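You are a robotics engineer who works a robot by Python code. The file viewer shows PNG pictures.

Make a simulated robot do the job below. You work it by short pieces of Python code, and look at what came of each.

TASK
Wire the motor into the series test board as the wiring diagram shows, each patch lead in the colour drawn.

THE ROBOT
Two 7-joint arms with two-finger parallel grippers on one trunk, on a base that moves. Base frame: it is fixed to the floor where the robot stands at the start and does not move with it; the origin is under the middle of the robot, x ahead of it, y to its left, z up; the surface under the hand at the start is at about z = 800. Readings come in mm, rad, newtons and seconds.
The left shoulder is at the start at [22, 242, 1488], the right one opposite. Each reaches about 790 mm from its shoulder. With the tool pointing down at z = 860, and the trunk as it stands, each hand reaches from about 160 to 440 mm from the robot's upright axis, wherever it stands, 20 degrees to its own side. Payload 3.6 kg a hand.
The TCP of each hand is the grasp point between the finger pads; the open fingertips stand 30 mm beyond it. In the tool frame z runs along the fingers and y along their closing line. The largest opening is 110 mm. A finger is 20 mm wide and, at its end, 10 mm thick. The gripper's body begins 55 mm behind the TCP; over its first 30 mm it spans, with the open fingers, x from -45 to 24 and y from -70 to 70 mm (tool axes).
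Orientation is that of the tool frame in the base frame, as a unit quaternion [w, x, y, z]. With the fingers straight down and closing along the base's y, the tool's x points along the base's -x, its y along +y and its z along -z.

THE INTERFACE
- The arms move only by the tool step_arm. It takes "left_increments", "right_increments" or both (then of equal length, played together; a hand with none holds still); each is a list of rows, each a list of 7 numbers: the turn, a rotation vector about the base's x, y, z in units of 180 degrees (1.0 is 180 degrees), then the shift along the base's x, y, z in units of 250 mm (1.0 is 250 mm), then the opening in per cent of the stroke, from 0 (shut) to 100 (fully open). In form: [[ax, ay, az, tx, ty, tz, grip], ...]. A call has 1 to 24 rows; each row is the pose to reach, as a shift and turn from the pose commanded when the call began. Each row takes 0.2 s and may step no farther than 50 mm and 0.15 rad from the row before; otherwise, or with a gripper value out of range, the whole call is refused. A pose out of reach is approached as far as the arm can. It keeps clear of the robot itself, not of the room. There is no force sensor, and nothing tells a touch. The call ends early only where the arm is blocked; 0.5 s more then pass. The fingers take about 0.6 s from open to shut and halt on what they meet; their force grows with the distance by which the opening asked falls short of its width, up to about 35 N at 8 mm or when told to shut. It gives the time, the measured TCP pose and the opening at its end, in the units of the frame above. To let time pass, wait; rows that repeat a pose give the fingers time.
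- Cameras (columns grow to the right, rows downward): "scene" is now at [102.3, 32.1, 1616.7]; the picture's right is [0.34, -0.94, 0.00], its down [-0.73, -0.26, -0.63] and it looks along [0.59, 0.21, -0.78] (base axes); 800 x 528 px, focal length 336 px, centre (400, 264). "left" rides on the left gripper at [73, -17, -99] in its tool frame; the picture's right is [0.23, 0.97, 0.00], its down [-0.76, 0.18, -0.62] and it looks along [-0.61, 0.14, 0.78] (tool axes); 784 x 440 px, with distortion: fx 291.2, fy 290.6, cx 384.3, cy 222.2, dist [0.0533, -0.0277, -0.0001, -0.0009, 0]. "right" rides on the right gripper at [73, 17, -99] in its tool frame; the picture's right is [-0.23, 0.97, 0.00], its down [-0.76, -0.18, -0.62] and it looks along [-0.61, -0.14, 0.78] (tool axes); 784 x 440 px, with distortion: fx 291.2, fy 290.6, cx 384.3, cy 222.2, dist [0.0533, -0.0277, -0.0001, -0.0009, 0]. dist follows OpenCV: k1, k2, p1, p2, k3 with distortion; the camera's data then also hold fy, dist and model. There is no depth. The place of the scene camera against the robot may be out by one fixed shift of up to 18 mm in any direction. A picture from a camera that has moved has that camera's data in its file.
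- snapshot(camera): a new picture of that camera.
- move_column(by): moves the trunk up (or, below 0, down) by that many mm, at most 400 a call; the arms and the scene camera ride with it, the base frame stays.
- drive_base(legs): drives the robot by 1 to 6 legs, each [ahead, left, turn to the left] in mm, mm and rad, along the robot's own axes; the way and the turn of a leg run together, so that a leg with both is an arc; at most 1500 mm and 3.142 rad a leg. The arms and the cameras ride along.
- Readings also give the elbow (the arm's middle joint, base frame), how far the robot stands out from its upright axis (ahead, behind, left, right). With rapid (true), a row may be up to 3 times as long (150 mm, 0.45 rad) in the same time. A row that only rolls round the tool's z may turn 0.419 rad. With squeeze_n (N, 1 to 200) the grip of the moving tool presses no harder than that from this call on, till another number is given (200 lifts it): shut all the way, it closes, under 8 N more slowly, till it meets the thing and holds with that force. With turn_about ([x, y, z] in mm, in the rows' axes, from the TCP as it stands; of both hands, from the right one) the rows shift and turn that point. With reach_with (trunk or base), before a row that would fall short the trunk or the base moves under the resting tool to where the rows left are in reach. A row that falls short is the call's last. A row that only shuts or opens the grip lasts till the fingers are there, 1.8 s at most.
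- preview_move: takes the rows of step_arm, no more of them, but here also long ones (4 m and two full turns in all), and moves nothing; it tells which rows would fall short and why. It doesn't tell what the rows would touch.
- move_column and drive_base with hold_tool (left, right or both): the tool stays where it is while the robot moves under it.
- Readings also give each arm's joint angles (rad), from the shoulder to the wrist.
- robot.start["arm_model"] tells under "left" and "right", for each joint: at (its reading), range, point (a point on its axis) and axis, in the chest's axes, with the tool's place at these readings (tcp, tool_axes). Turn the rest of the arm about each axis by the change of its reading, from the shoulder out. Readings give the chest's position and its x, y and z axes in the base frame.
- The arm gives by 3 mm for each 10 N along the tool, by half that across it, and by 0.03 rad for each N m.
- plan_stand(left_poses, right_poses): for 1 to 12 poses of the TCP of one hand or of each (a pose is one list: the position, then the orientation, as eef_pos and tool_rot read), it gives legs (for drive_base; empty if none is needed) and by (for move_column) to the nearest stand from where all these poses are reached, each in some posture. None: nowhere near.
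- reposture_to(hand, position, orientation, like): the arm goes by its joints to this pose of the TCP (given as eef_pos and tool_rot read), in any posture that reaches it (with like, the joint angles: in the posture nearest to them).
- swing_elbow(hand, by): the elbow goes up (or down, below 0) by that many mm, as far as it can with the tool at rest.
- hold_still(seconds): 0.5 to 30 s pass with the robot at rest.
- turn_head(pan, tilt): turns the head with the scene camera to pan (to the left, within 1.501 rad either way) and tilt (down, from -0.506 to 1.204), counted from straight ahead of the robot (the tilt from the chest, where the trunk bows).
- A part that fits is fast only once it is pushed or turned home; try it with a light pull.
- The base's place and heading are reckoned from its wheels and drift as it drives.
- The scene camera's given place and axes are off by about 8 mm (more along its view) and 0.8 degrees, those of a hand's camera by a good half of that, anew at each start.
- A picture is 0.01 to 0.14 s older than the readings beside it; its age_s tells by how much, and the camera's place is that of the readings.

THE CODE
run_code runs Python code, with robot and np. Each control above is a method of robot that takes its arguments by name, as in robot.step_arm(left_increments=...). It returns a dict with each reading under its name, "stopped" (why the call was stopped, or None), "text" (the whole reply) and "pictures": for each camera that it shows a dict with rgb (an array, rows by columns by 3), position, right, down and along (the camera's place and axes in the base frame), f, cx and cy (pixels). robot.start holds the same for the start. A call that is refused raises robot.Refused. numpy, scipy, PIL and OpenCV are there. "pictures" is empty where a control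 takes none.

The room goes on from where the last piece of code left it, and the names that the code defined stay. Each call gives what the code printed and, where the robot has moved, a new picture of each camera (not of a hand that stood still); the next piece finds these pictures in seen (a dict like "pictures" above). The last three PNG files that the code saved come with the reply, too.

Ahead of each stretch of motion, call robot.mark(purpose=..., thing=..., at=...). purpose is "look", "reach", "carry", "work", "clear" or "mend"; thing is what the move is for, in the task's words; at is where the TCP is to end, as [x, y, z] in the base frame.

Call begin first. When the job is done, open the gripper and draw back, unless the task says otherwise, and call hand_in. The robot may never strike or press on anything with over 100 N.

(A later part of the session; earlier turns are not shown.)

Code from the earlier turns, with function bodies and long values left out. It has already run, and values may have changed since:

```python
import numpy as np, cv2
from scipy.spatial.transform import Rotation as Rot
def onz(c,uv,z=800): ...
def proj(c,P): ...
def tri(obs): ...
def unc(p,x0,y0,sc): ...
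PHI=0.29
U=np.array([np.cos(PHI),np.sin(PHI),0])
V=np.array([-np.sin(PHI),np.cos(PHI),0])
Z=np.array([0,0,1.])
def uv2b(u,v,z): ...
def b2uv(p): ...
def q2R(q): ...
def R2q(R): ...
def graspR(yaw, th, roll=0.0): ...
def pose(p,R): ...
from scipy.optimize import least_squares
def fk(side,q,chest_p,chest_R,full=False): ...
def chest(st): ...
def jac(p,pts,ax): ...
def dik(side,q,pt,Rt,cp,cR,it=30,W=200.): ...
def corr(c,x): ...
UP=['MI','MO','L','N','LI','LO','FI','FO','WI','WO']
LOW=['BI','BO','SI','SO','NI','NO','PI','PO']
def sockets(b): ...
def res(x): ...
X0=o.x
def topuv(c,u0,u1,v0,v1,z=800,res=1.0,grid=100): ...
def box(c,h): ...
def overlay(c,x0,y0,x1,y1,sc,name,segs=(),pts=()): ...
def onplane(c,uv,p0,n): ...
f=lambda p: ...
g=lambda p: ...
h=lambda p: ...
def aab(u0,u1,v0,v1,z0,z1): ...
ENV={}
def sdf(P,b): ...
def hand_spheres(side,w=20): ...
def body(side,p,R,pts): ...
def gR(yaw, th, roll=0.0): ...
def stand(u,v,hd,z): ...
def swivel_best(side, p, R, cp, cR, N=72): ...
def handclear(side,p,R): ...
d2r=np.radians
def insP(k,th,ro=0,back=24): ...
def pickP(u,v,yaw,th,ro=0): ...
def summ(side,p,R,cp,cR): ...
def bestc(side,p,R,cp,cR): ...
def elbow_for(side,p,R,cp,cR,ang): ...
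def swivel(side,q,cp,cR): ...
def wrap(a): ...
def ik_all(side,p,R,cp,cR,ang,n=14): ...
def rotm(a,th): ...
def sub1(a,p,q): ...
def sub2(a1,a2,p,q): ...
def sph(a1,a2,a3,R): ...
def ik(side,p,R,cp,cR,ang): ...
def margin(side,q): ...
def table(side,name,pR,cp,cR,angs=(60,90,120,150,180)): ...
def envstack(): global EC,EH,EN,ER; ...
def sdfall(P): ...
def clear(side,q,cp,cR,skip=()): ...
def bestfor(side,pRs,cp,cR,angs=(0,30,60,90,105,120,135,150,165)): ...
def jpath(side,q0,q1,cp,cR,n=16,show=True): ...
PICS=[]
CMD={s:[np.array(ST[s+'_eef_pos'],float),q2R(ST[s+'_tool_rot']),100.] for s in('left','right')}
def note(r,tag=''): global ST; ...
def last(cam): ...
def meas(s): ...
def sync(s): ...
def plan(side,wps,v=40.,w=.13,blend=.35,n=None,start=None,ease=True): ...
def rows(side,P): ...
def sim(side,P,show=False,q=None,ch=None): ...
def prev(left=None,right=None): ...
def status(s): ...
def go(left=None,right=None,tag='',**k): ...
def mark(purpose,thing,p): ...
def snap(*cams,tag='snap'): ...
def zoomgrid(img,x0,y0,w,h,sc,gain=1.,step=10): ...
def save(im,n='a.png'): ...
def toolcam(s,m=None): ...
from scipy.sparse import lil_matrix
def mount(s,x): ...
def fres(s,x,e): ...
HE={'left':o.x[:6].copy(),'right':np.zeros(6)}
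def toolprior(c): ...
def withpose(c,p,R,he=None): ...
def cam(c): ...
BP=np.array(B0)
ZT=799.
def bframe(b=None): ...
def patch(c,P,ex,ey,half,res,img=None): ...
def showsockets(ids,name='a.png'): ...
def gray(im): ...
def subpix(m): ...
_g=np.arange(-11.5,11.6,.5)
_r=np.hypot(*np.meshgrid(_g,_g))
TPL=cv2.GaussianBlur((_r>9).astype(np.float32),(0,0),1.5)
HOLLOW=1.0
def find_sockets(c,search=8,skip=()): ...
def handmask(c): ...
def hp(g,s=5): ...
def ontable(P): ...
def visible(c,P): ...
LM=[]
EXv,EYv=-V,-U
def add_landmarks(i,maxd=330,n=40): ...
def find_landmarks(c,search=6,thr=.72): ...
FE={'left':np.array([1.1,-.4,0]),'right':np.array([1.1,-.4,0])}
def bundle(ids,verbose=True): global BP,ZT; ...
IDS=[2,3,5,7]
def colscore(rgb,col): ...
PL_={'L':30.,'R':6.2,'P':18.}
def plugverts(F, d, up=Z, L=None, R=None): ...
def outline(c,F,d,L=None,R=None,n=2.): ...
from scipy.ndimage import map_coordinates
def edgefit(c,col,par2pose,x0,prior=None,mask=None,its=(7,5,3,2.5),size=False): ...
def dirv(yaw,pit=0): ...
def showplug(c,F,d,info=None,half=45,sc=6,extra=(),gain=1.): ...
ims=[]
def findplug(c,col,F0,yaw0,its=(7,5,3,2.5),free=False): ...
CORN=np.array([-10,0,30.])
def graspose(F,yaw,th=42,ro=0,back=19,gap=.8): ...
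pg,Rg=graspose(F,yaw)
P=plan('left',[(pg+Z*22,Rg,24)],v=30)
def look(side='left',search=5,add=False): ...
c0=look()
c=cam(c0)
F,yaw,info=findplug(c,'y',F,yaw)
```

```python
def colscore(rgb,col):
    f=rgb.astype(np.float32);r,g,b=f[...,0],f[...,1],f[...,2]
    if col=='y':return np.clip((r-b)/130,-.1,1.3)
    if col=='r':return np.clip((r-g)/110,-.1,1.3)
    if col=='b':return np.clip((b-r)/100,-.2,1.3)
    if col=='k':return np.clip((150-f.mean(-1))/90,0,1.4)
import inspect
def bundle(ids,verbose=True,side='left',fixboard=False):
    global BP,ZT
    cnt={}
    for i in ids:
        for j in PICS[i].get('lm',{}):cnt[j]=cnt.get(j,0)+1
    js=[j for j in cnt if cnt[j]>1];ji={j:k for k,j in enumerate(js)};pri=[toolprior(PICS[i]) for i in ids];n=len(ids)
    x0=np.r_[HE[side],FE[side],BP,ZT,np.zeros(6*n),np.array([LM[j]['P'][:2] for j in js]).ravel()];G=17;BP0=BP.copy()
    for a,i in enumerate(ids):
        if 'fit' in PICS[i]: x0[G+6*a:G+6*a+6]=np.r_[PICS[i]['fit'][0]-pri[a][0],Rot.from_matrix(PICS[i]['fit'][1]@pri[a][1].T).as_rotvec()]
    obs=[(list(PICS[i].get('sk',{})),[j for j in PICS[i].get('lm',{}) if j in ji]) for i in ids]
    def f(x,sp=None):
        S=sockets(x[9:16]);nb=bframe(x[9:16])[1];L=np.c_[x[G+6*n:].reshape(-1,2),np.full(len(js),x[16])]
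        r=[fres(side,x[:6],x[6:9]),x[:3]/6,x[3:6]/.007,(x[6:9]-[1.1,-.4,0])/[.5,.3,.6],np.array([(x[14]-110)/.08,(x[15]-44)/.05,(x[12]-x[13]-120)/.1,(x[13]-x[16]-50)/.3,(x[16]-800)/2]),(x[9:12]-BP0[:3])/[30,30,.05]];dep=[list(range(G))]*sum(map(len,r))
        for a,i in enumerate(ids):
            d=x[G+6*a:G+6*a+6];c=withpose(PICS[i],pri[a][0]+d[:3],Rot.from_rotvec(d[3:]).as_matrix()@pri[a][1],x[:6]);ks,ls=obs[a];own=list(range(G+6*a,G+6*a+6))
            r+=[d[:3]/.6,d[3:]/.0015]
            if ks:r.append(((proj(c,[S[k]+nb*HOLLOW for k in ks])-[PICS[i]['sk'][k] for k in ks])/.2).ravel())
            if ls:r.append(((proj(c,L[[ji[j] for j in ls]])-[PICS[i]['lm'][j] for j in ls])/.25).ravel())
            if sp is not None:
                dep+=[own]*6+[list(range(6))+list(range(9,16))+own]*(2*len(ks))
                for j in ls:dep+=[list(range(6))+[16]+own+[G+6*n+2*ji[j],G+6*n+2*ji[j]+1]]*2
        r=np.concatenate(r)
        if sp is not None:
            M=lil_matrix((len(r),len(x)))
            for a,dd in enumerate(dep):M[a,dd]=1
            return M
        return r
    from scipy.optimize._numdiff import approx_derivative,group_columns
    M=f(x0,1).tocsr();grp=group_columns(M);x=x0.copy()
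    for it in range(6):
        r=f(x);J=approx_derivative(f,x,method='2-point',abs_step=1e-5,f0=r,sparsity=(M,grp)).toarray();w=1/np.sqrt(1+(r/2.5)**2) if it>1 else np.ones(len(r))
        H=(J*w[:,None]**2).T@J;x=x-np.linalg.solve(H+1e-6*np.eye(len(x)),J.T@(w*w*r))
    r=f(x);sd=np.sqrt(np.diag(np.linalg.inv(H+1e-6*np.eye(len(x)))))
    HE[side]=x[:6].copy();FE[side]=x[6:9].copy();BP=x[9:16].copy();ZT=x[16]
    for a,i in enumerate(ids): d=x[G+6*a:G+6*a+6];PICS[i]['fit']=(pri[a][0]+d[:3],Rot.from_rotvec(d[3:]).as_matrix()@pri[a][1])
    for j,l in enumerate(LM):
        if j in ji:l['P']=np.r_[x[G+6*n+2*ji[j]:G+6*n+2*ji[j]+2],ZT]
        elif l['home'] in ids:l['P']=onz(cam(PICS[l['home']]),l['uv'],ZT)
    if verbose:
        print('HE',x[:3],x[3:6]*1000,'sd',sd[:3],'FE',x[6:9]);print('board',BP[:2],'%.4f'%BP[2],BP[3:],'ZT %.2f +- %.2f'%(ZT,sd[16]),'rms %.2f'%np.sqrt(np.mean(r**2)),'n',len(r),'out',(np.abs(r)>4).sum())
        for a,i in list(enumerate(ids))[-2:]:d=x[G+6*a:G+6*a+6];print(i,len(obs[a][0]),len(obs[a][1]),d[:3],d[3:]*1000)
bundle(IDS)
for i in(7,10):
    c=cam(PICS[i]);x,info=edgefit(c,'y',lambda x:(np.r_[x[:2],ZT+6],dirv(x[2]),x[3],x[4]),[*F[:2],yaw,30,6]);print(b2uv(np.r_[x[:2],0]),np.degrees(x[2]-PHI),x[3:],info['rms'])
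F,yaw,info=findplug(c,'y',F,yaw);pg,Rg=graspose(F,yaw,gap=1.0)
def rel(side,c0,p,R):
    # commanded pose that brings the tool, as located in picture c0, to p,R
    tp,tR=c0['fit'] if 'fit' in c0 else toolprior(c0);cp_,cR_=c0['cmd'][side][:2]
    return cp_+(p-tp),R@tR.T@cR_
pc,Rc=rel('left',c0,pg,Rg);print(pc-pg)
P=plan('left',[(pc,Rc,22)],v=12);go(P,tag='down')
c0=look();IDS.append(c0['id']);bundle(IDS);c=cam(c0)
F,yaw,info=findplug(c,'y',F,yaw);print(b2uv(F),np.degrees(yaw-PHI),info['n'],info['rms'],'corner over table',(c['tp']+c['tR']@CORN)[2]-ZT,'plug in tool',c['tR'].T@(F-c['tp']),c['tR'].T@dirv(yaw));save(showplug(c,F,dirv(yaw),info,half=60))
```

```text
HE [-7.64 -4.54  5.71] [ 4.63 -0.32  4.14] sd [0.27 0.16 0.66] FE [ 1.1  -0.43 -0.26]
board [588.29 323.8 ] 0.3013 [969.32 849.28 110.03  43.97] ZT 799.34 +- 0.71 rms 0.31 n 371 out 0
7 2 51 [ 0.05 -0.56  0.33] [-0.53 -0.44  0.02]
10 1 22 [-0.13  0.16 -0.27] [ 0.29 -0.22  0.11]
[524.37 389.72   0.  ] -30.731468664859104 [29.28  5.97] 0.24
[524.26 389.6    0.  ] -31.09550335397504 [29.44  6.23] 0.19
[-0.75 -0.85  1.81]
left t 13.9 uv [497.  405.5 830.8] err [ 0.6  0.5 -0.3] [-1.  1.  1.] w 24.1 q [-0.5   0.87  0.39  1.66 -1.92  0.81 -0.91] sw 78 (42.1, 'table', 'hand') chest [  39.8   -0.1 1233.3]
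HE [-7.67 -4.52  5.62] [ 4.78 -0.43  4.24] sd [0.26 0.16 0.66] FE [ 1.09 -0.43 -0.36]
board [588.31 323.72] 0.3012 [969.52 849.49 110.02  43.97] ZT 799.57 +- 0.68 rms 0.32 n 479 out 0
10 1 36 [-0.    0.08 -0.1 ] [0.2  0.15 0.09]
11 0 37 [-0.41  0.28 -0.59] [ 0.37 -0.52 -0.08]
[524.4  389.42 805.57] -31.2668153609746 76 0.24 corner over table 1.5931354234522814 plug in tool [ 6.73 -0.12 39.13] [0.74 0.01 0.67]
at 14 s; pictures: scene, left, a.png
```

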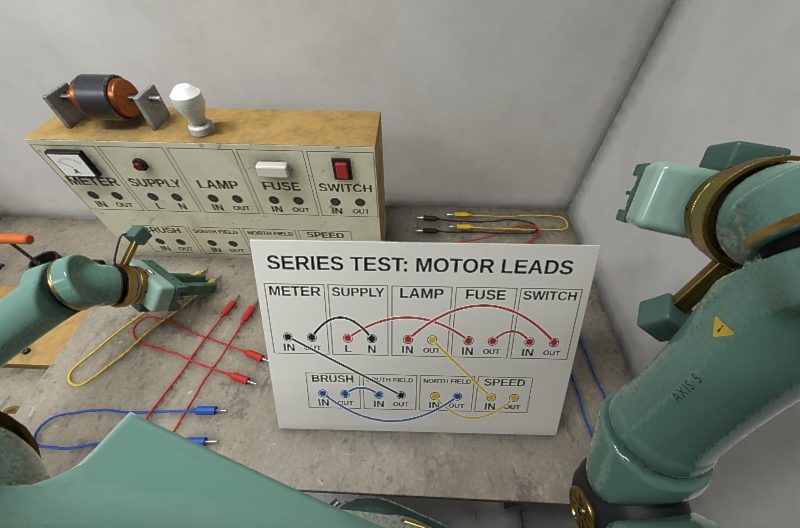

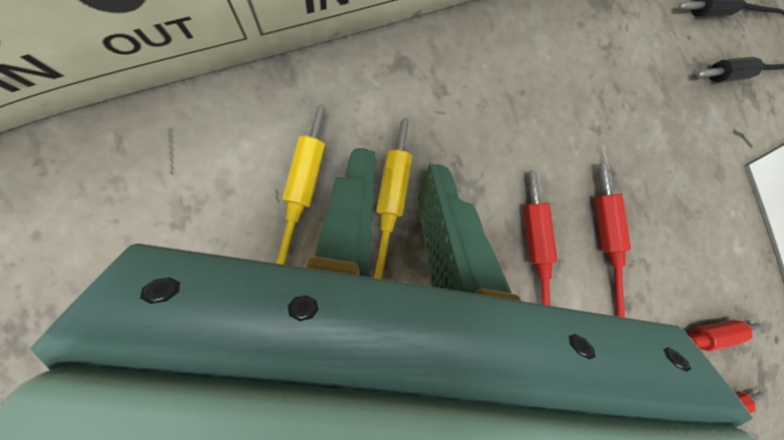

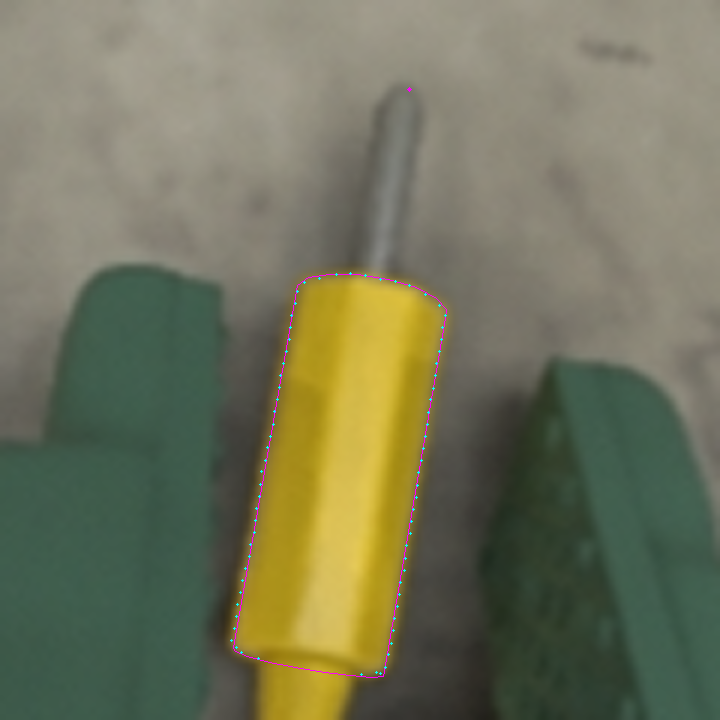

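```python
p=CMD['left'][0]-Z*.7;R=CMD['left'][1]
go([(p,R,18),(p,R,0)],tag='close')
c0=look();IDS.append(c0['id']);bundle(IDS);c=cam(c0)
F,yaw,info=findplug(c,'y',F,yaw);print(b2uv(F),np.degrees(yaw-PHI),info['n'],info['rms'],'corner over table',(c['tp']+c['tR']@CORN)[2]-ZT,'plug in tool',c['tR'].T@(F-c['tp']),c['tR'].T@dirv(yaw));save(showplug(c,F,dirv(yaw),info,half=60))
GR=dict(F=c['tR'].T@(F-c['tp']),d=c['tR'].T@dirv(yaw),pic=c0['id'],col='y')
```

```text
left t 14.9 uv [497.  405.6 829. ] err [ 0.6  0.6 -1.4] [-1.  1.  1.] w 10.6 q [-0.5   0.87  0.39  1.65 -1.92  0.81 -0.91] sw 78 (40.8, 'table', 'hand') chest [  39.7   -0.1 1233.3]
HE [-7.68 -4.5   5.63] [ 4.75 -0.5   4.23] sd [0.26 0.15 0.66] FE [ 1.08 -0.44 -0.39]
board [588.39 323.77] 0.3013 [969.64 849.62 110.02  43.97] ZT 799.72 +- 0.67 rms 0.34 n 561 out 0
11 0 37 [-0.34  0.33 -0.44] [ 0.32 -0.56  0.15]
12 0 38 [-0.29 -0.29 -0.64] [ 0.41  0.17 -0.92]
[524.12 388.78 805.72] -31.43755818037398 42 0.23 corner over table 0.09645720849414374 plug in tool [ 8.31  0.38 38.52] [0.74 0.01 0.67]
at 15 s; pictures: scene, left, a.png
```

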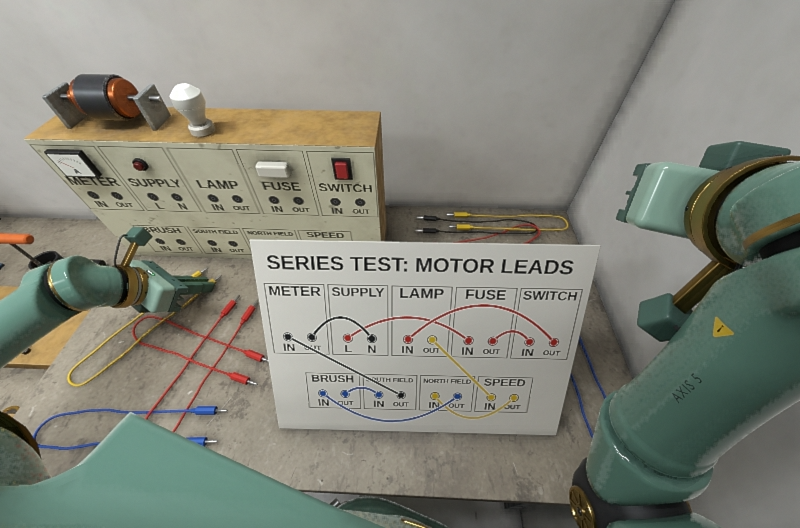

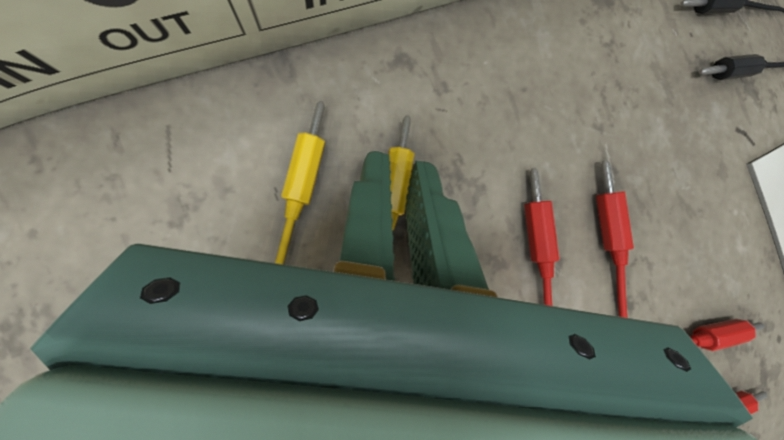

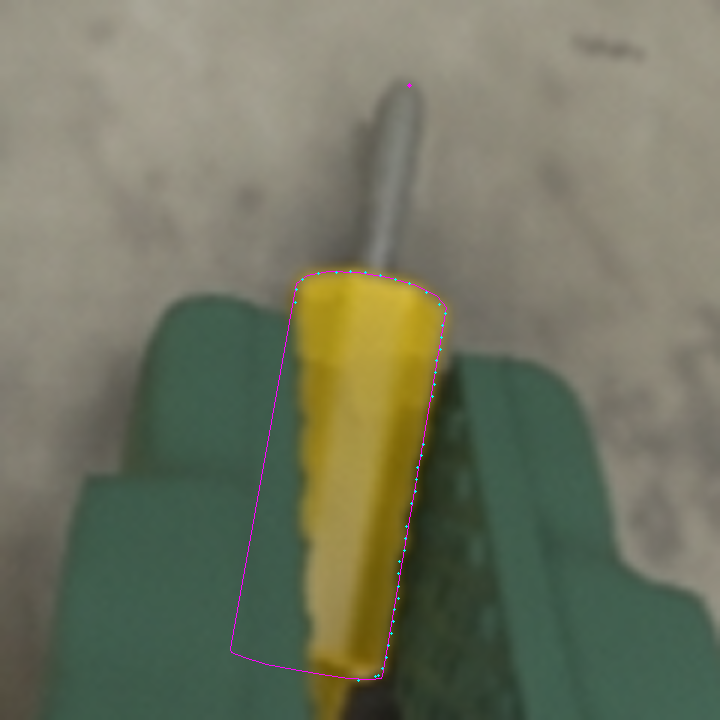

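```python
def holdR(dirw,ro,G=None):
    G=G or GR;d=G['d']/np.linalg.norm(G['d']);y=np.array([0,1,0.]);y=y-d*(d@y);y/=np.linalg.norm(y)
    yw=-np.cross(Z,dirw);yw/=np.linalg.norm(yw);yw=Rot.from_rotvec(-dirw*d2r(ro)).as_matrix()@yw
    return np.array([dirw,yw,np.cross(dirw,yw)]).T@np.array([d,y,np.cross(d,y)])
def sockpose(k,gap,ro,dv=0,dz=0,G=None):
    # gap: from the pin's tip to the socket's mouth; -18 is home
    G=G or GR;_,nb,vb=bframe();R=holdR(nb,ro,G);Fw=sockets(BP)[k]-nb*(PL_['P']+gap)+vb*dv+Z*dz
    return Fw-R@G['F'],R
_p,nb,vb=bframe();ENV['board']=(_p+nb*58+Z*941,Rot.from_rotvec([0,0,BP[2]]).as_matrix(),np.array([56,280,141.]));envstack();SK=sockets(BP)
p1,R1=sockpose('NI',10,25);p0,R0,_=CMD['left']
P=plan('left',[(p0+Z*48,R0),(p1-nb*12+Z*6,R1),(p1,R1)],v=[25,35,15])
sim('left',P);prev(P);mark('carry','yellow patch lead to NORTH FIELD IN',sockpose('NI',-18,25)[0]);go(P,tag='carry')
c0=look();IDS.append(c0['id']);bundle(IDS);print(list(c0['sk']));c=cam(c0)
def inhand(c0,G=None,free=True):
    G=G or GR;s=c0['cam'];tc=toolcam(s,mount(s,HE[s]));tc['rgb']=c0['rgb'];d0=G['d'];up=np.cross([0,1,0],d0);up*=-np.sign(up[2]);y=np.array([0,1.,0])
    def ps(x):
        d=d0+up*x[2]+y*x[4];d=d/np.linalg.norm(d);return G['F']-19*d0+19*d+d0*x[0]+y*x[1]+up*x[3],d
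    x,info=edgefit(tc,G['col'],ps,np.zeros(5),prior=lambda x:x/[2,.4,.03,.2,.02],its=(5,3,2.5))
    return x,ps(x),info,tc
x,(Ft,dt),info,tc=inhand(c0);print(x,info['n'],info['rms']);x_,_,info_,_=inhand(PICS[GR['pic']]);print(x_)
def align(c,k,G=None):
    G=G or GR;_,nb,vb=bframe();tip=c['tp']+c['tR']@(G['F']+G['d']*PL_['P']);e=tip-sockets(BP)[k];d=c['tR']@G['d']
    print('tip: gap %.2f dv %.2f dz %.2f | yaw %.1f pitch %.1f deg'%(-e@nb,e@vb,e[2],np.degrees(d@vb),np.degrees(d[2])));return e
align(c,'NI');S=sockets(BP)
save(np.hstack([showplug(PICS_ if False else tc,Ft,dt,info,half=60,sc=5),showplug(c,c['tp']+c['tR']@GR['F']+nb*25,nb,half=60,sc=5,extra=[S['NI']])]))
```

```text
sim left 10 rows; worst (40.3, 'button', 'hand', 3) margin 0.29 err 0.0 q [-0.27  0.63  0.32  1.94 -2.57  1.    0.15] swivel 52
preview: every row is in reach
left t 17.4 uv [528.4 301.1 871. ] err [-0.7  1.1  0.5] [-0. -1. -1.] w 10.6 q [-0.27  0.64  0.31  1.94 -2.56  0.99  0.16] sw 53 (48.1, 'board', 'hand') chest [  39.7   -0.2 1233.3]
HE [-7.73 -4.53  5.69] [ 4.68 -0.21  3.97] sd [0.25 0.14 0.64] FE [ 1.06 -0.45 -0.4 ]
board [588.45 323.86] 0.3019 [969.63 849.61 110.02  43.96] ZT 799.76 +- 0.64 rms 0.35 n 587 out 0
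12 0 38 [-0.32 -0.2  -0.57] [ 0.57  0.19 -0.94]
13 3 7 [ 0.14 -0.46 -0.34] [-0.92 -0.37 -0.07]
['NI', 'NO', 'PI']
[-0.   -0.05 -0.02 -0.03  0.01] 33 0.2
[ 0.07 -0.02 -0.04 -0.03  0.01]
tip: gap 9.45 dv 0.08 dz -0.44 | yaw -0.1 pitch 0.0 deg
at 17 s; pictures: scene, left, a.png
```

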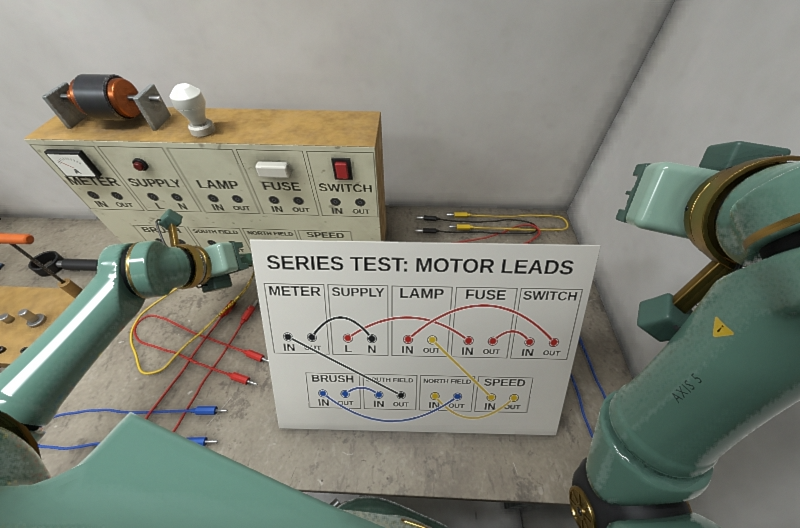

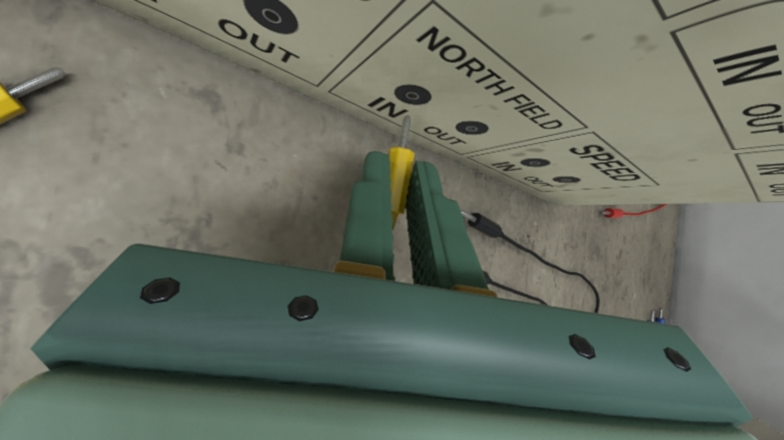

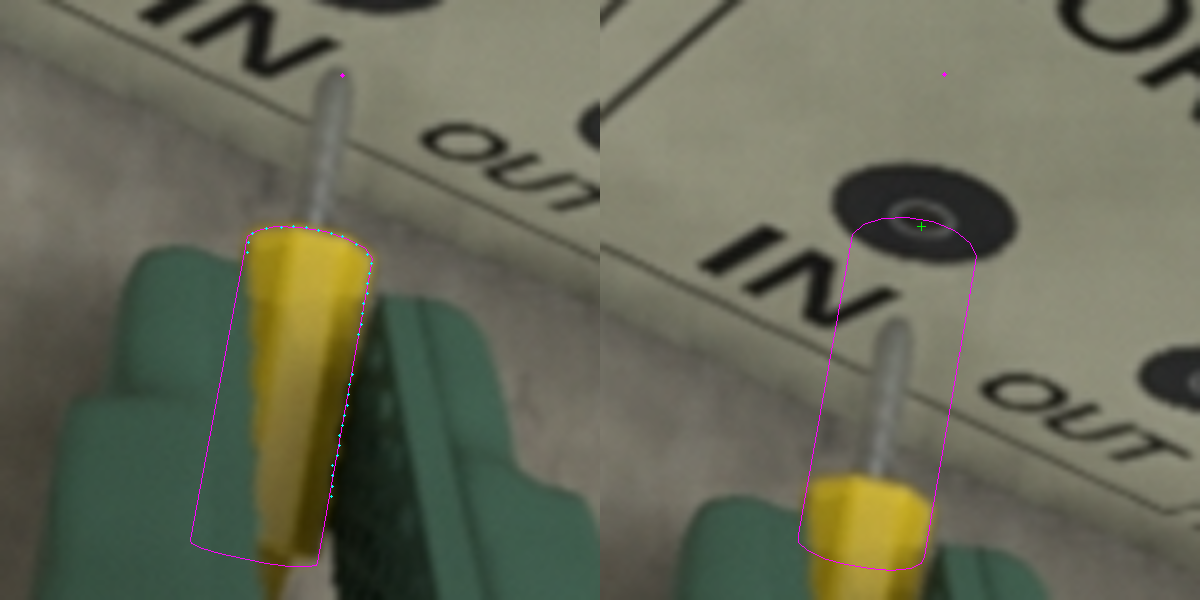

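```python
HOLLOW=.3;GR['F'][1]=0;GR['d'][1]=0;GR['d']/=np.linalg.norm(GR['d'])
bundle(IDS,False);c=cam(c0);align(c,'NI')
pc,Rc=rel('left',c0,*sockpose('NI',1.5,25))
go(plan('left',[(pc,Rc)],v=8),tag='near')
c0=look();IDS.append(c0['id']);bundle(IDS);c=cam(c0);align(c,'NI')
def showins(c,k,half=42,sc=7,G=None,gain=1.3):
    G=G or GR;_,nb,vb=bframe();S=sockets(BP)[k];F=c['tp']+c['tR']@G['F'];d=c['tR']@G['d']
    return showplug(c,F,d,half=half,sc=sc,extra=[S],gain=gain) if False else showat(c,(S+F)/2,half,sc,[(S,(0,255,0)),(F+d*PL_['P'],(255,0,255)),(F,(255,0,255))],gain)
def showat(c,P,half,sc,marks=(),gain=1.):
    cen=proj(c,P).round().astype(int);x0=int(np.clip(cen[0]-half,0,c['rgb'].shape[1]-2*half));y0=int(np.clip(cen[1]-half,0,c['rgb'].shape[0]-2*half))
    im=cv2.resize(c['rgb'][y0:y0+2*half,x0:x0+2*half],None,fx=sc,fy=sc,interpolation=cv2.INTER_CUBIC);im=(np.clip(im/255.*gain,0,1)**.8*255).astype(np.uint8)
    for p,col in marks:cv2.circle(im,tuple(map(int,((proj(c,p)-(x0,y0)+.5)*sc-.5).round())),2,col,-1)
    return im
save(showins(c,'NI'))
```

```text
tip: gap 10.16 dv 0.61 dz -0.68 | yaw 0.5 pitch -0.2 deg
left t 18.2 uv [537.9 300.5 869.8] err [ 0.3  0.9 -1.2] [-4. -6. -3.] w 10.6 q [-0.24  0.65  0.29  1.91 -2.55  0.98  0.14] sw 53 (39.4, 'board', 'hand') chest [  39.7   -0.2 1233.3]
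HE [-7.74 -4.5   5.68] [ 4.71 -0.38  3.97] sd [0.25 0.14 0.62] FE [ 1.05 -0.45 -0.42]
board [589.17 323.91] 0.3019 [969.65 849.64 110.02  43.96] ZT 799.75 +- 0.61 rms 0.35 n 609 out 0
13 3 7 [ 0.17 -0.43 -0.34] [-1.15 -0.42  0.04]
14 2 6 [-0.12 -0.19 -0.08] [ 0.61  0.14 -0.39]
tip: gap 0.98 dv -0.41 dz -0.30 | yaw -0.1 pitch 0.2 deg
at 18 s; pictures: scene, left, a.png
```

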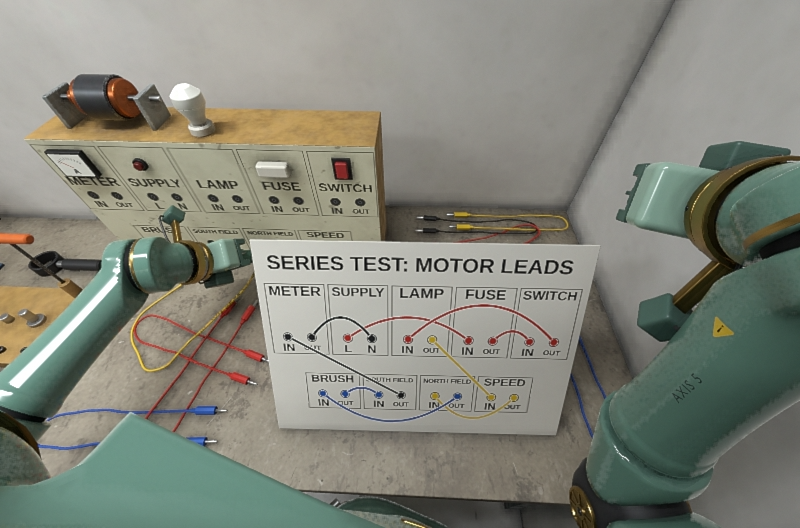

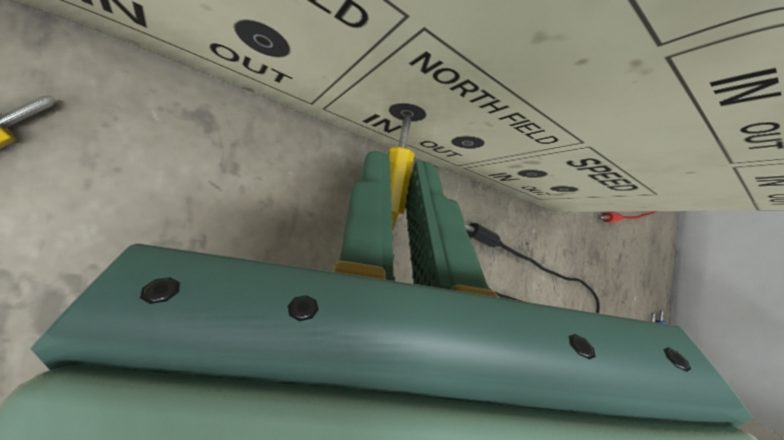

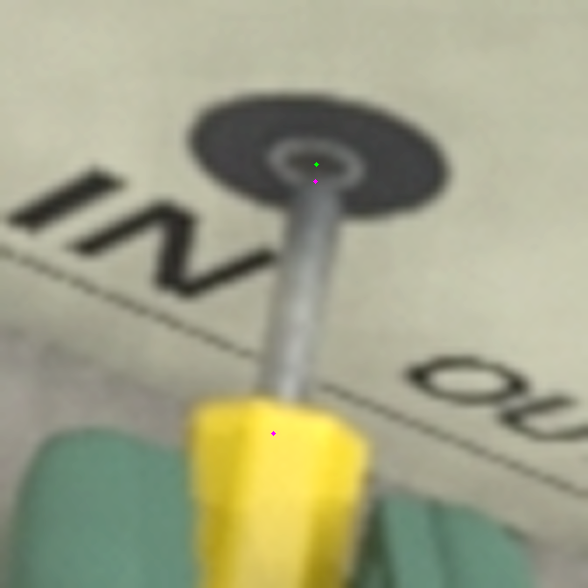

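```python
_,nb,vb=bframe()
pc,Rc=rel('left',c0,*sockpose('NI',-7,25));Rc=CMD['left'][1]
mark('work','yellow plug into NORTH FIELD IN',sockpose('NI',-18,25)[0])
go(plan('left',[(pc,Rc)],v=4,ease=False),tag='in')
def locate(c0,sp=.6,sr=.0015):
    p0,R0=toolprior(c0);S=sockets(BP);nb=bframe()[1];ks=list(c0.get('sk',{}));ls=list(c0.get('lm',{}))
    Pw=np.array([S[k]+nb*HOLLOW for k in ks]+[LM[j]['P'] for j in ls]).reshape(-1,3);uv=np.array([c0['sk'][k] for k in ks]+[c0['lm'][j] for j in ls]).reshape(-1,2);w=np.r_[[.2]*len(ks),[.35]*len(ls)][:,None]
    def f(d):
        c=withpose(c0,p0+d[:3],Rot.from_rotvec(d[3:]).as_matrix()@R0);return np.r_[d[:3]/sp,d[3:]/sr,((proj(c,Pw)-uv)/w).ravel()]
    o=least_squares(f,np.zeros(6),loss='soft_l1',f_scale=2,x_scale='jac');d=o.x;c0['fit']=(p0+d[:3],Rot.from_rotvec(d[3:]).as_matrix()@R0)
    print('pic',c0['id'],ks,len(ls),'shift',d[:3],d[3:]*1000,'rms %.2f'%np.sqrt(np.mean(o.fun**2)));return cam(c0)
c0=look();c=locate(c0);align(c,'NI');print(inhand(c0)[0]);save(showins(c,'NI'))
```

```text
left t 19.1 uv [545.2 299.6 871.4] err [-0.  -0.5 -0.1] [-3. -1. -1.] w 10.6 q [-0.22  0.66  0.28  1.89 -2.55  0.99  0.14] sw 53 (32.4, 'board', 'hand') chest [  39.4   -0.  1233.3]
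pic 15 ['SO', 'NI', 'NO'] 6 shift [-0.39 -0.68 -0.67] [ 0.01 -0.84 -0.75] rms 0.51
tip: gap -5.68 dv 0.22 dz -0.23 | yaw 0.0 pitch 0.0 deg
[-0.01  0.16 -0.02 -0.02  0.02]
at 19 s; pictures: scene, left, a.png
```

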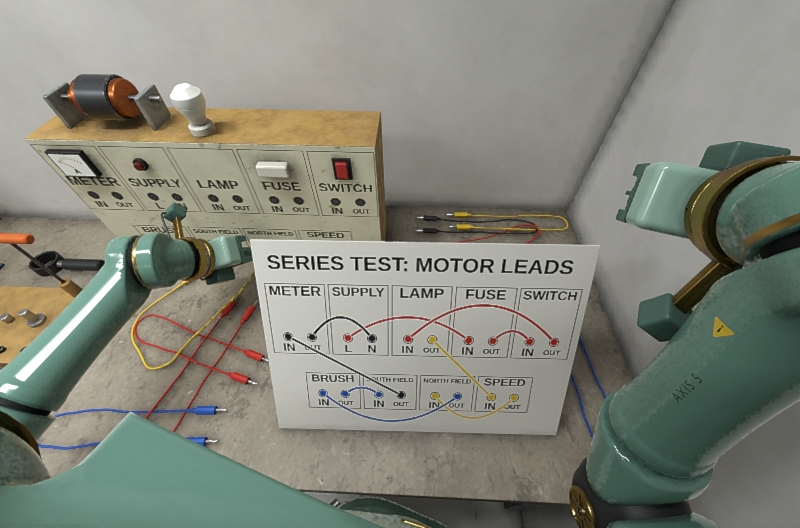

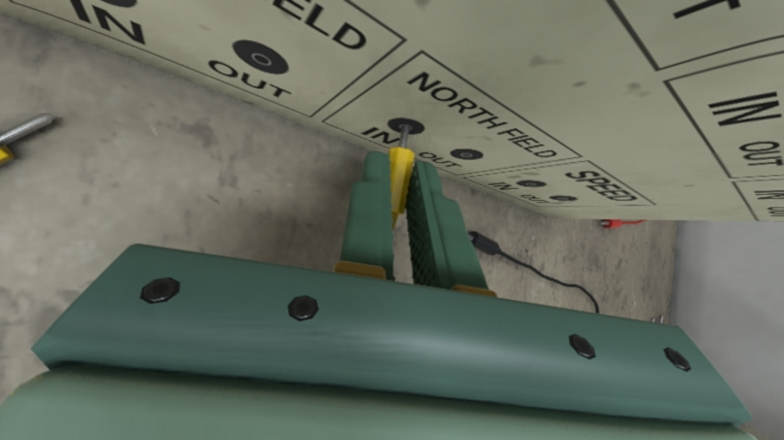

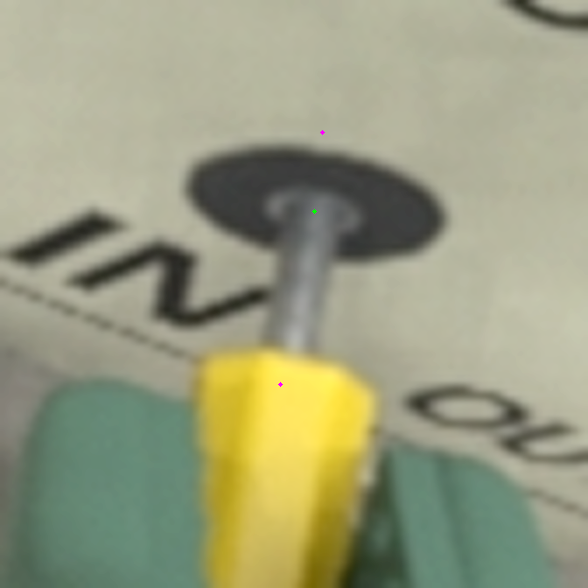

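```python
p,R,_=CMD['left']
go(plan('left',[(p+nb*14.5,R)],v=5,ease=False),tag='home')
c0=look();c=locate(c0);align(c,'NI');print(inhand(c0)[0]);save(showins(c,'NI'))
```

```text
left t 20.1 uv [556.7 301.4 871. ] err [-3.4  0.2 -0.5] [-6.  9. -2.] w 10.6 q [-0.16  0.68  0.25  1.85 -2.54  1.    0.14] sw 52 (18.9, 'board', 'hand') chest [  39.1   -0.2 1233.3]
pic 16 ['SO'] 3 shift [-0.36 -0.22 -0.23] [ 0.26 -0.11 -0.28] rms 0.29
tip: gap -17.72 dv 0.14 dz -0.09 | yaw -0.0 pitch -0.5 deg
[ 0.14  0.13 -0.03 -0.02  0.02]
at 20 s; pictures: scene, left, a.png
```

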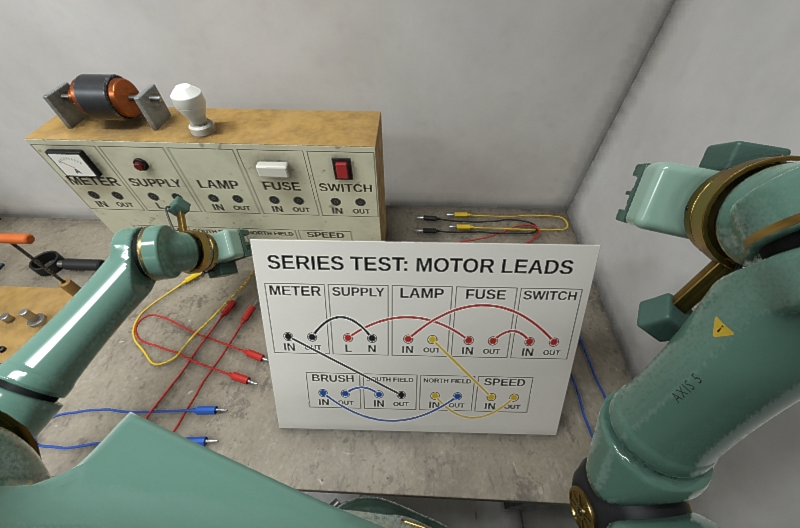

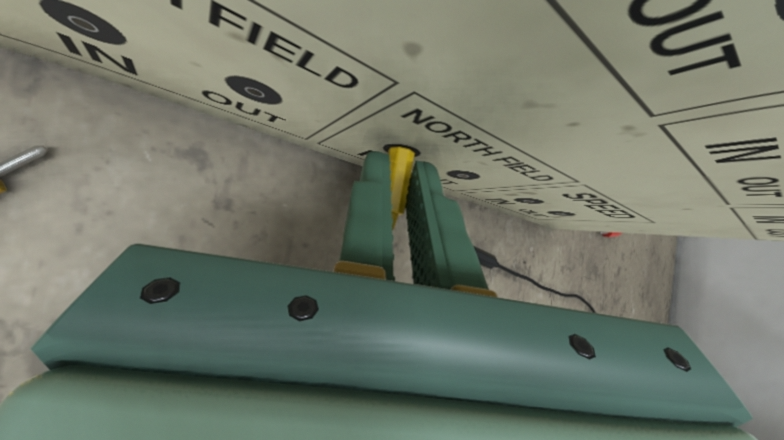

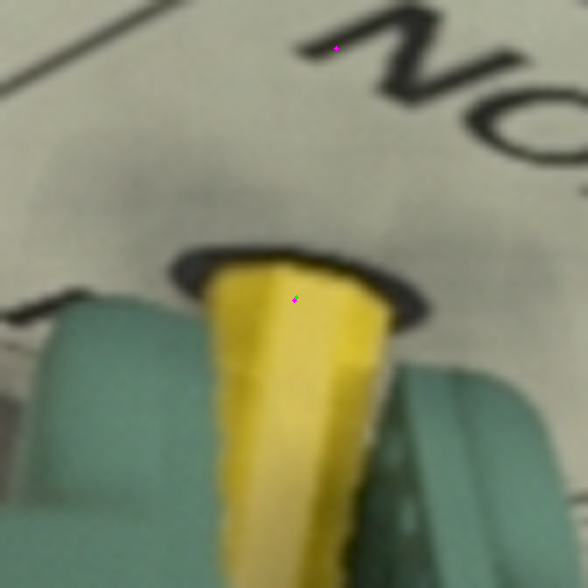

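```python
p,R,_=CMD['left']
go([(p-nb*2.5,R,0),(p-nb*4.8,R,0)],tag='pull')
c0=look();c=locate(c0);align(c,'NI');print(inhand(c0)[0]);save(showins(c,'NI'))
```

```text
left t 20.7 uv [556.6 301.3 870.7] err [ 1.1  1.5 -0.8] [-1.  2.  2.] w 10.6 q [-0.17  0.67  0.26  1.85 -2.54  0.99  0.14] sw 52 (19.9, 'board', 'hand') chest [  40.3    0.5 1233.7]
pic 17 ['SO'] 3 shift [ 0.26 -0.82 -0.33] [-0.03 -0.47 -0.57] rms 0.49
tip: gap -17.84 dv 0.15 dz -0.08 | yaw 0.1 pitch -0.1 deg
[ 0.13  0.16 -0.02 -0.02  0.02]
at 21 s; pictures: scene, a.png
```

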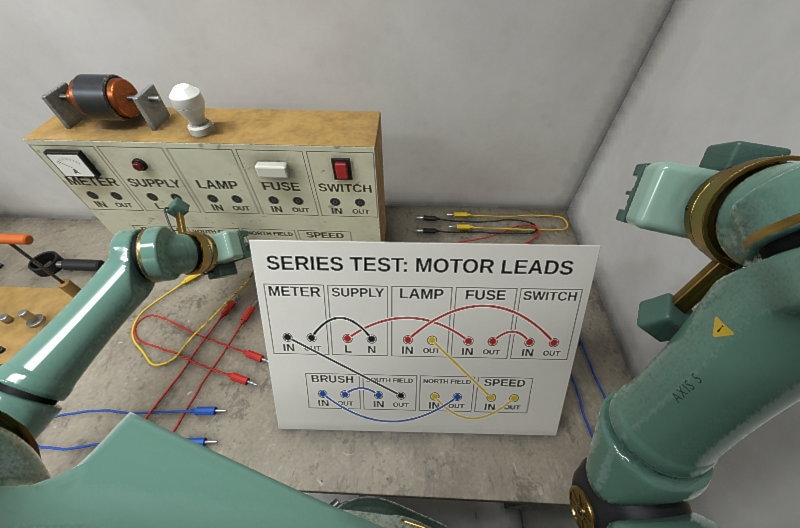

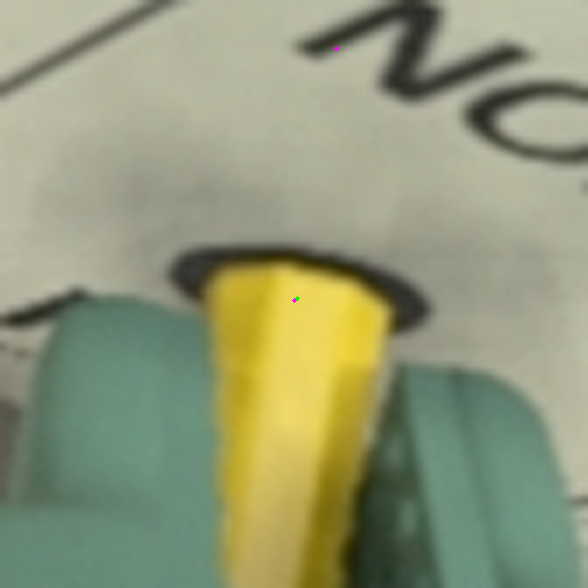

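```python
SC=X0[:6].copy()
def scam(c): d=corr(c,SC);return d
def find_sockets_scene(c,search=8):
    S=sockets(BP);_,nb,vb=bframe();out={};T2=cv2.GaussianBlur((_r>9).astype(np.float32),(0,0),3)
    for k in UP+LOW:
        P=S[k]+nb*HOLLOW;im,_=patch(c,P,-vb,-Z,11.5+search,.5)
        sp=subpix(cv2.matchTemplate(gray(im),T2,cv2.TM_CCOEFF_NORMED))
        if sp is None or sp[1]<.85:continue
        d=sp[0]*.5-search;out[k]=proj(c,P-vb*d[0]-Z*d[1])
    return out
sc_obs=[]
for i in(4,8):
    sk=find_sockets_scene(scam(PICS[i]));print(i,list(sk));sc_obs+=[(PICS[i],sockets(BP)[k],uv) for k,uv in sk.items() if not(i==8 and k in('NI','NO','PI','PO'))]
c7=cam(PICS[7]);known=[]
for col,a in(('y',(543.7,426.4,-34.6)),('y',(524.4,389.5,-31)),('r',(476.8,330.3,-15.7)),('r',(467,288,-13)),('r',(356,243,-106)),('r',(316,254,-106))):
    F_,y_,inf=findplug(c7,col,uv2b(a[0],a[1],0),PHI+d2r(a[2]));print(col,b2uv(F_),np.degrees(y_-PHI),inf and inf['rms']);known.append((col,F_,y_))
def centroid(c,col,P,r=5):
    uv=proj(c,P);sc=np.clip(colscore(c['rgb'],col)-.3,0,None);ys,xs=np.mgrid[0:sc.shape[0],0:sc.shape[1]]
    for _ in range(6): w=sc*np.exp(-((xs-uv[0])**2+(ys-uv[1])**2)/2/r**2);uv=np.array([(w*xs).sum(),(w*ys).sum()])/w.sum()
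    return uv
for i in(4,8):
    for col,F_,y_ in known: P=F_-dirv(y_)*16;sc_obs.append((PICS[i],P,centroid(scam(PICS[i]),col,P)))
f=lambda x:np.r_[np.concatenate([(proj(corr(c_,x),P)-uv)/.4 for c_,P,uv in sc_obs]),x[:3]/15,x[3:]/.012]
o=least_squares(f,SC,loss='soft_l1',x_scale='jac');SC=o.x;print(SC[:3],SC[3:]*1000,np.sqrt(np.mean(o.fun**2)))
s0=snap('scene');save(topuv(scam(s0),170,640,130,640,z=ZT+5,res=.5,grid=50))
print(b2uv(onz(c if False else cam(PICS[16]),(50,152),ZT+6)))
```

```text
4 ['N', 'LI', 'LO', 'FI', 'FO', 'WI', 'WO', 'SO', 'NI', 'NO', 'PI', 'PO']
8 ['N', 'LI', 'LO', 'FI', 'FO', 'WI', 'WO', 'SO']
y [543.17 426.79 805.75] -34.87430779306374 0.37
y [524.49 389.8  805.75] -30.64213565800596 0.38
r [476.77 330.52 805.75] -16.368954439333663 0.37
r [466.88 289.66 805.75] -14.067028199303124 0.38
r [356.   243.   805.75] -106.0 None
r [316.   254.   805.75] -106.0 None
[ -0.28  12.62 -11.75] [-0.08  2.86  2.85] 2.933139494957853
[555.13 412.78 805.75]
at 21 s; pictures: a.png
```

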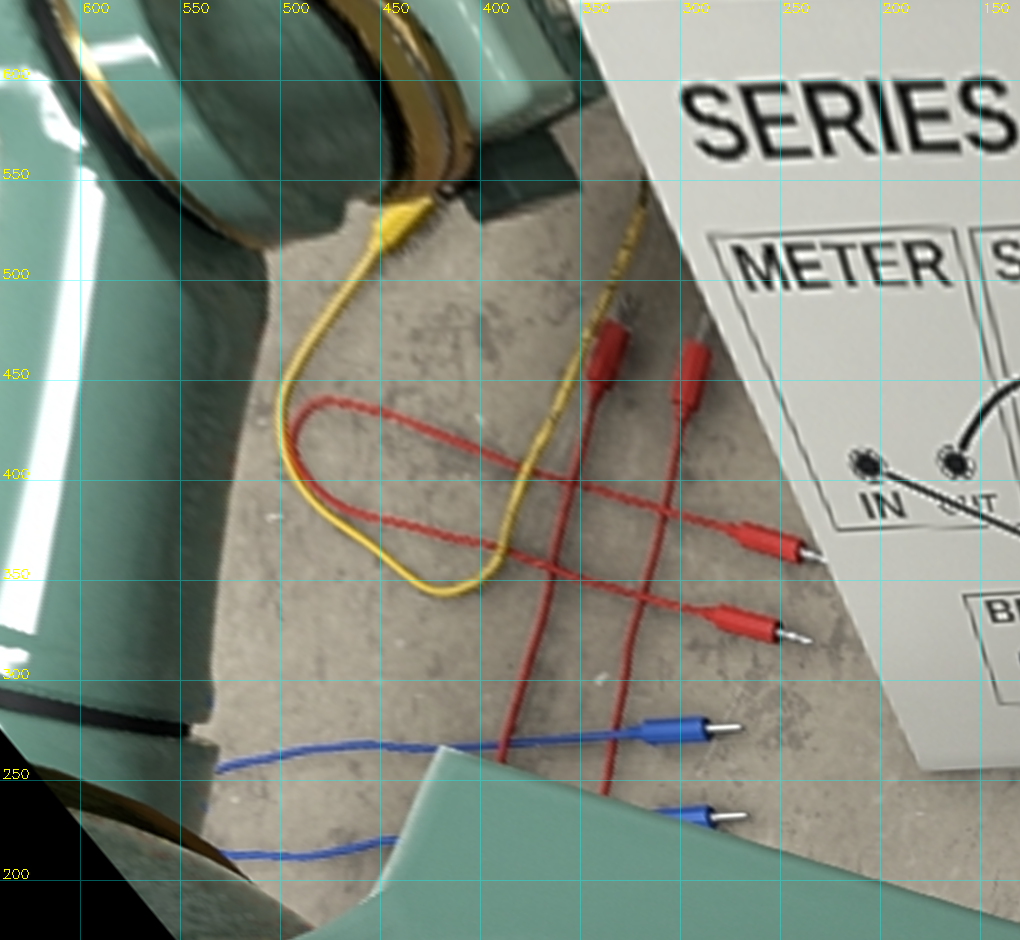

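```python
def release(side='left',thing='patch lead',g=22):
    p,R,_=CMD[side];mark('clear',thing,p-R[:,2]*40);return [(p,R,g)],(p-R[:,2]*40,R,g)
F=uv2b(541,426,ZT+6);yaw=PHI-d2r(41);pg,Rg=graspose(F,yaw)
op,out=release(thing='yellow patch lead');go(op,tag='open')
P=plan('left',[out,(pg+Z*55-nb*15,Rg,24),(pg+Z*22,Rg,24)],v=[25,40,25])
sim('left',P);mark('reach','other plug of the yellow patch lead',pg);go(P,tag='pre')
c0=look();IDS.append(c0['id']);bundle(IDS);add_landmarks(c0['id']);c=cam(c0)
F,yaw,info=findplug(c,'y',F,yaw,its=(10,7,5,3,2.5));print(b2uv(F),np.degrees(yaw-PHI),info['n'],info['rms']);save(showplug(c,F,dirv(yaw),info,half=60,sc=4))
```

```text
left t 21.5 uv [554.  300.1 872.6] err [-1.1 -0.4  1.1] [-4. -1.  1.] w 24.6 q [-0.18  0.67  0.26  1.86 -2.54  0.99  0.14] sw 52 (22.0, 'board', 'hand') chest [  39.8    0.3 1233.7]
sim left 11 rows; worst (22.9, 'button', 'hand', 4) margin 0.32 err 0.0 q [-0.4   0.98  0.4   1.42 -1.68  1.03 -1.38] swivel 78
left t 24.0 uv [517.  446.1 852.1] err [ 0.1 -0.7  0.6] [-4. -1.  1.] w 25.7 q [-0.41  0.98  0.41  1.42 -1.67  1.03 -1.37] sw 79 (35.6, 'button', 'hand') chest [  40.4    1.3 1232.4]
HE [-7.75 -4.5   5.64] [ 4.83 -0.36  3.93] sd [0.24 0.13 0.62] FE [ 1.05 -0.45 -0.45]
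board [589.1  323.91] 0.3020 [969.77 849.76 110.01  43.97] ZT 799.85 +- 0.60 rms 0.36 n 679 out 0
14 2 6 [-0.15 -0.23 -0.  ] [ 0.62  0.1  -0.34]
19 2 29 [ 0.31  0.27 -0.46] [ 0.2  -0.14 -0.37]
[542.6  426.24 805.85] -41.802263295100055 53 0.25
at 24 s; pictures: scene, left, a.png
```

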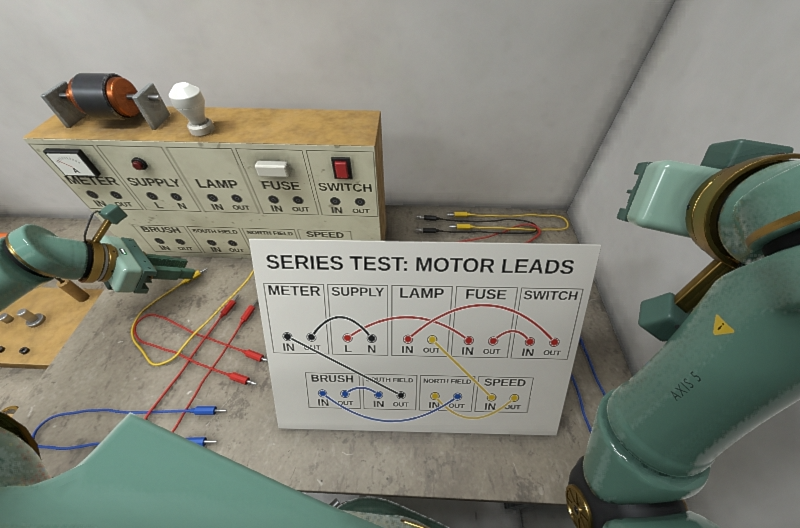

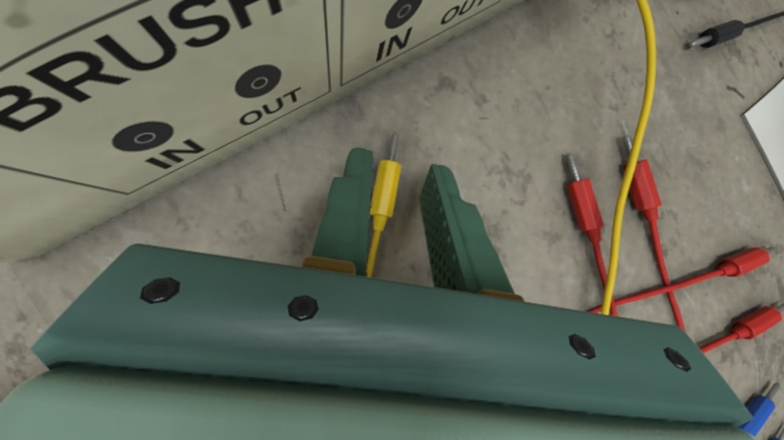

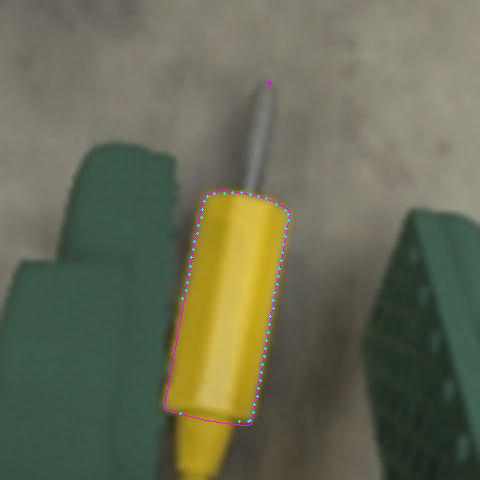

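```python
def grab(side,c0,F,yaw,col,th=42,ro=0,g=22,gap=.8,back=19):
    global GR
    pg,Rg=graspose(F,yaw,th,ro,back=back,gap=gap);pc,Rc=rel(side,c0,pg,Rg)
    P=plan(side,[(pc,Rc,g)],v=12);go(**{side:P+[(pc,Rc,0)]},tag='grab')
    c1=look(side);c=locate(c1)
    n=np.cross(Z,dirv(yaw));yy=c['tR'][:,1]
    F2,yaw2,info=findplug(c,col,F,yaw,its=(5,3,2.5));Ft=c['tR'].T@(F2-c['tp']);dt=c['tR'].T@dirv(yaw2)
    print('plug moved',b2uv(F2-F),'in tool',Ft,dt,info and (info['n'],info['rms']),'corner over table %.1f'%((c['tp']+c['tR']@CORN)[2]-ZT))
    Ft[1]=0;dt[1]=0;GR=dict(F=Ft,d=dt/np.linalg.norm(dt),pic=c1['id'],col=col,side=side)
    save(showplug(c,F2,dirv(yaw2),info,half=50,sc=4,gain=1.5 if col=='k' else 1));return c1
c0=grab('left',c0,F,yaw,'y')
p0,R0,_=CMD['left']
pa,Ra=sockpose('NI',30,35,dv=10,dz=32);pb_,Rb_=sockpose('PI',16,45,dz=15);p1,R1=sockpose('PO',6,45)
P=plan('left',[(p0+Z*50-nb*8,R0),(pa,Ra),(pb_,Rb_),(p1,R1)],v=[28,40,35,20])
sim('left',P,True);prev(P)
```

```text
left t 25.5 uv [519.  445.8 831.2] err [ 1.4 -1.7  1.7] [ 4.  4. -1.] w 11.0 q [-0.34  0.97  0.33  1.35 -1.66  1.02 -1.44] sw 78 (39.2, 'board', 'hand') chest [  40.4    1.3 1232.3]
pic 20 ['BI', 'BO'] 27 shift [ 0.12  0.4  -0.83] [-0.88 -0.37 -0.8 ] rms 0.62
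plug moved [-0.35 -0.91  0.  ] in tool [ 7.59  0.38 38.03] [0.75 0.01 0.67] (42, 0.24) corner over table 0.3
0 [516. 448. 845.] [-0.39  0.98  0.38  1.4  -1.66  1.03 -1.41] 79 (42.1, 'button', 'hand')
1 [512. 447. 871.] [-0.49  1.    0.48  1.49 -1.67  1.04 -1.34] 80 (30.0, 'button', 'hand')
2 [510. 434. 882.] [-0.52  0.98  0.52  1.56 -1.69  1.03 -1.2 ] 79 (26.1, 'button', 'hand')
3 [510. 416. 885.] [-0.52  0.95  0.52  1.63 -1.72  0.99 -1.01] 77 (24.3, 'button', 'hand')
4 [510. 398. 887.] [-0.52  0.92  0.52  1.7  -1.77  0.95 -0.81] 75 (24.9, 'button', 'hand')
5 [510. 380. 890.] [-0.51  0.88  0.51  1.76 -1.84  0.92 -0.61] 73 (27.1, 'button', 'hand')
6 [510. 361. 893.] [-0.5   0.85  0.49  1.83 -1.92  0.89 -0.4 ] 71 (30.7, 'button', 'hand')
7 [510. 343. 896.] [-0.48  0.8   0.47  1.89 -2.02  0.88 -0.19] 68 (35.5, 'button', 'hand')
8 [511. 324. 898.] [-0.44  0.75  0.45  1.95 -2.14  0.88  0.01] 64 (42.5, 'button', 'hand')
9 [513. 299. 898.] [-0.39  0.69  0.4   1.99 -2.26  0.89  0.17] 60 (52.3, 'button', 'hand')
10 [516. 267. 893.] [-0.33  0.65  0.32  2.   -2.32  0.89  0.23] 55 (60.0, 'board', 'hand')
11 [521. 233. 887.] [-0.26  0.59  0.24  2.   -2.38  0.88  0.28] 50 (55.9, 'board', 'hand')
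12 [525. 202. 882.] [-0.2   0.53  0.18  1.99 -2.43  0.87  0.31] 45 (51.7, 'board', 'hand')
13 [530. 179. 875.] [-0.15  0.49  0.12  1.97 -2.51  0.88  0.34] 40 (47.3, 'card', 'wrist')
14 [534. 161. 869.] [-0.11  0.45  0.08  1.95 -2.57  0.88  0.36] 37 (35.6, 'card', 'wrist')
15 [536. 153. 866.] [-0.09  0.43  0.06  1.94 -2.6   0.88  0.36] 35 (31.2, 'card', 'wrist')
sim left 16 rows; worst (24.3, 'button', 'hand', 3) margin 0.26 err 0.0 q [-0.09  0.43  0.06  1.94 -2.6   0.88  0.36] swivel 35
preview: every row is in reach
at 26 s; pictures: scene, left, a.png
```

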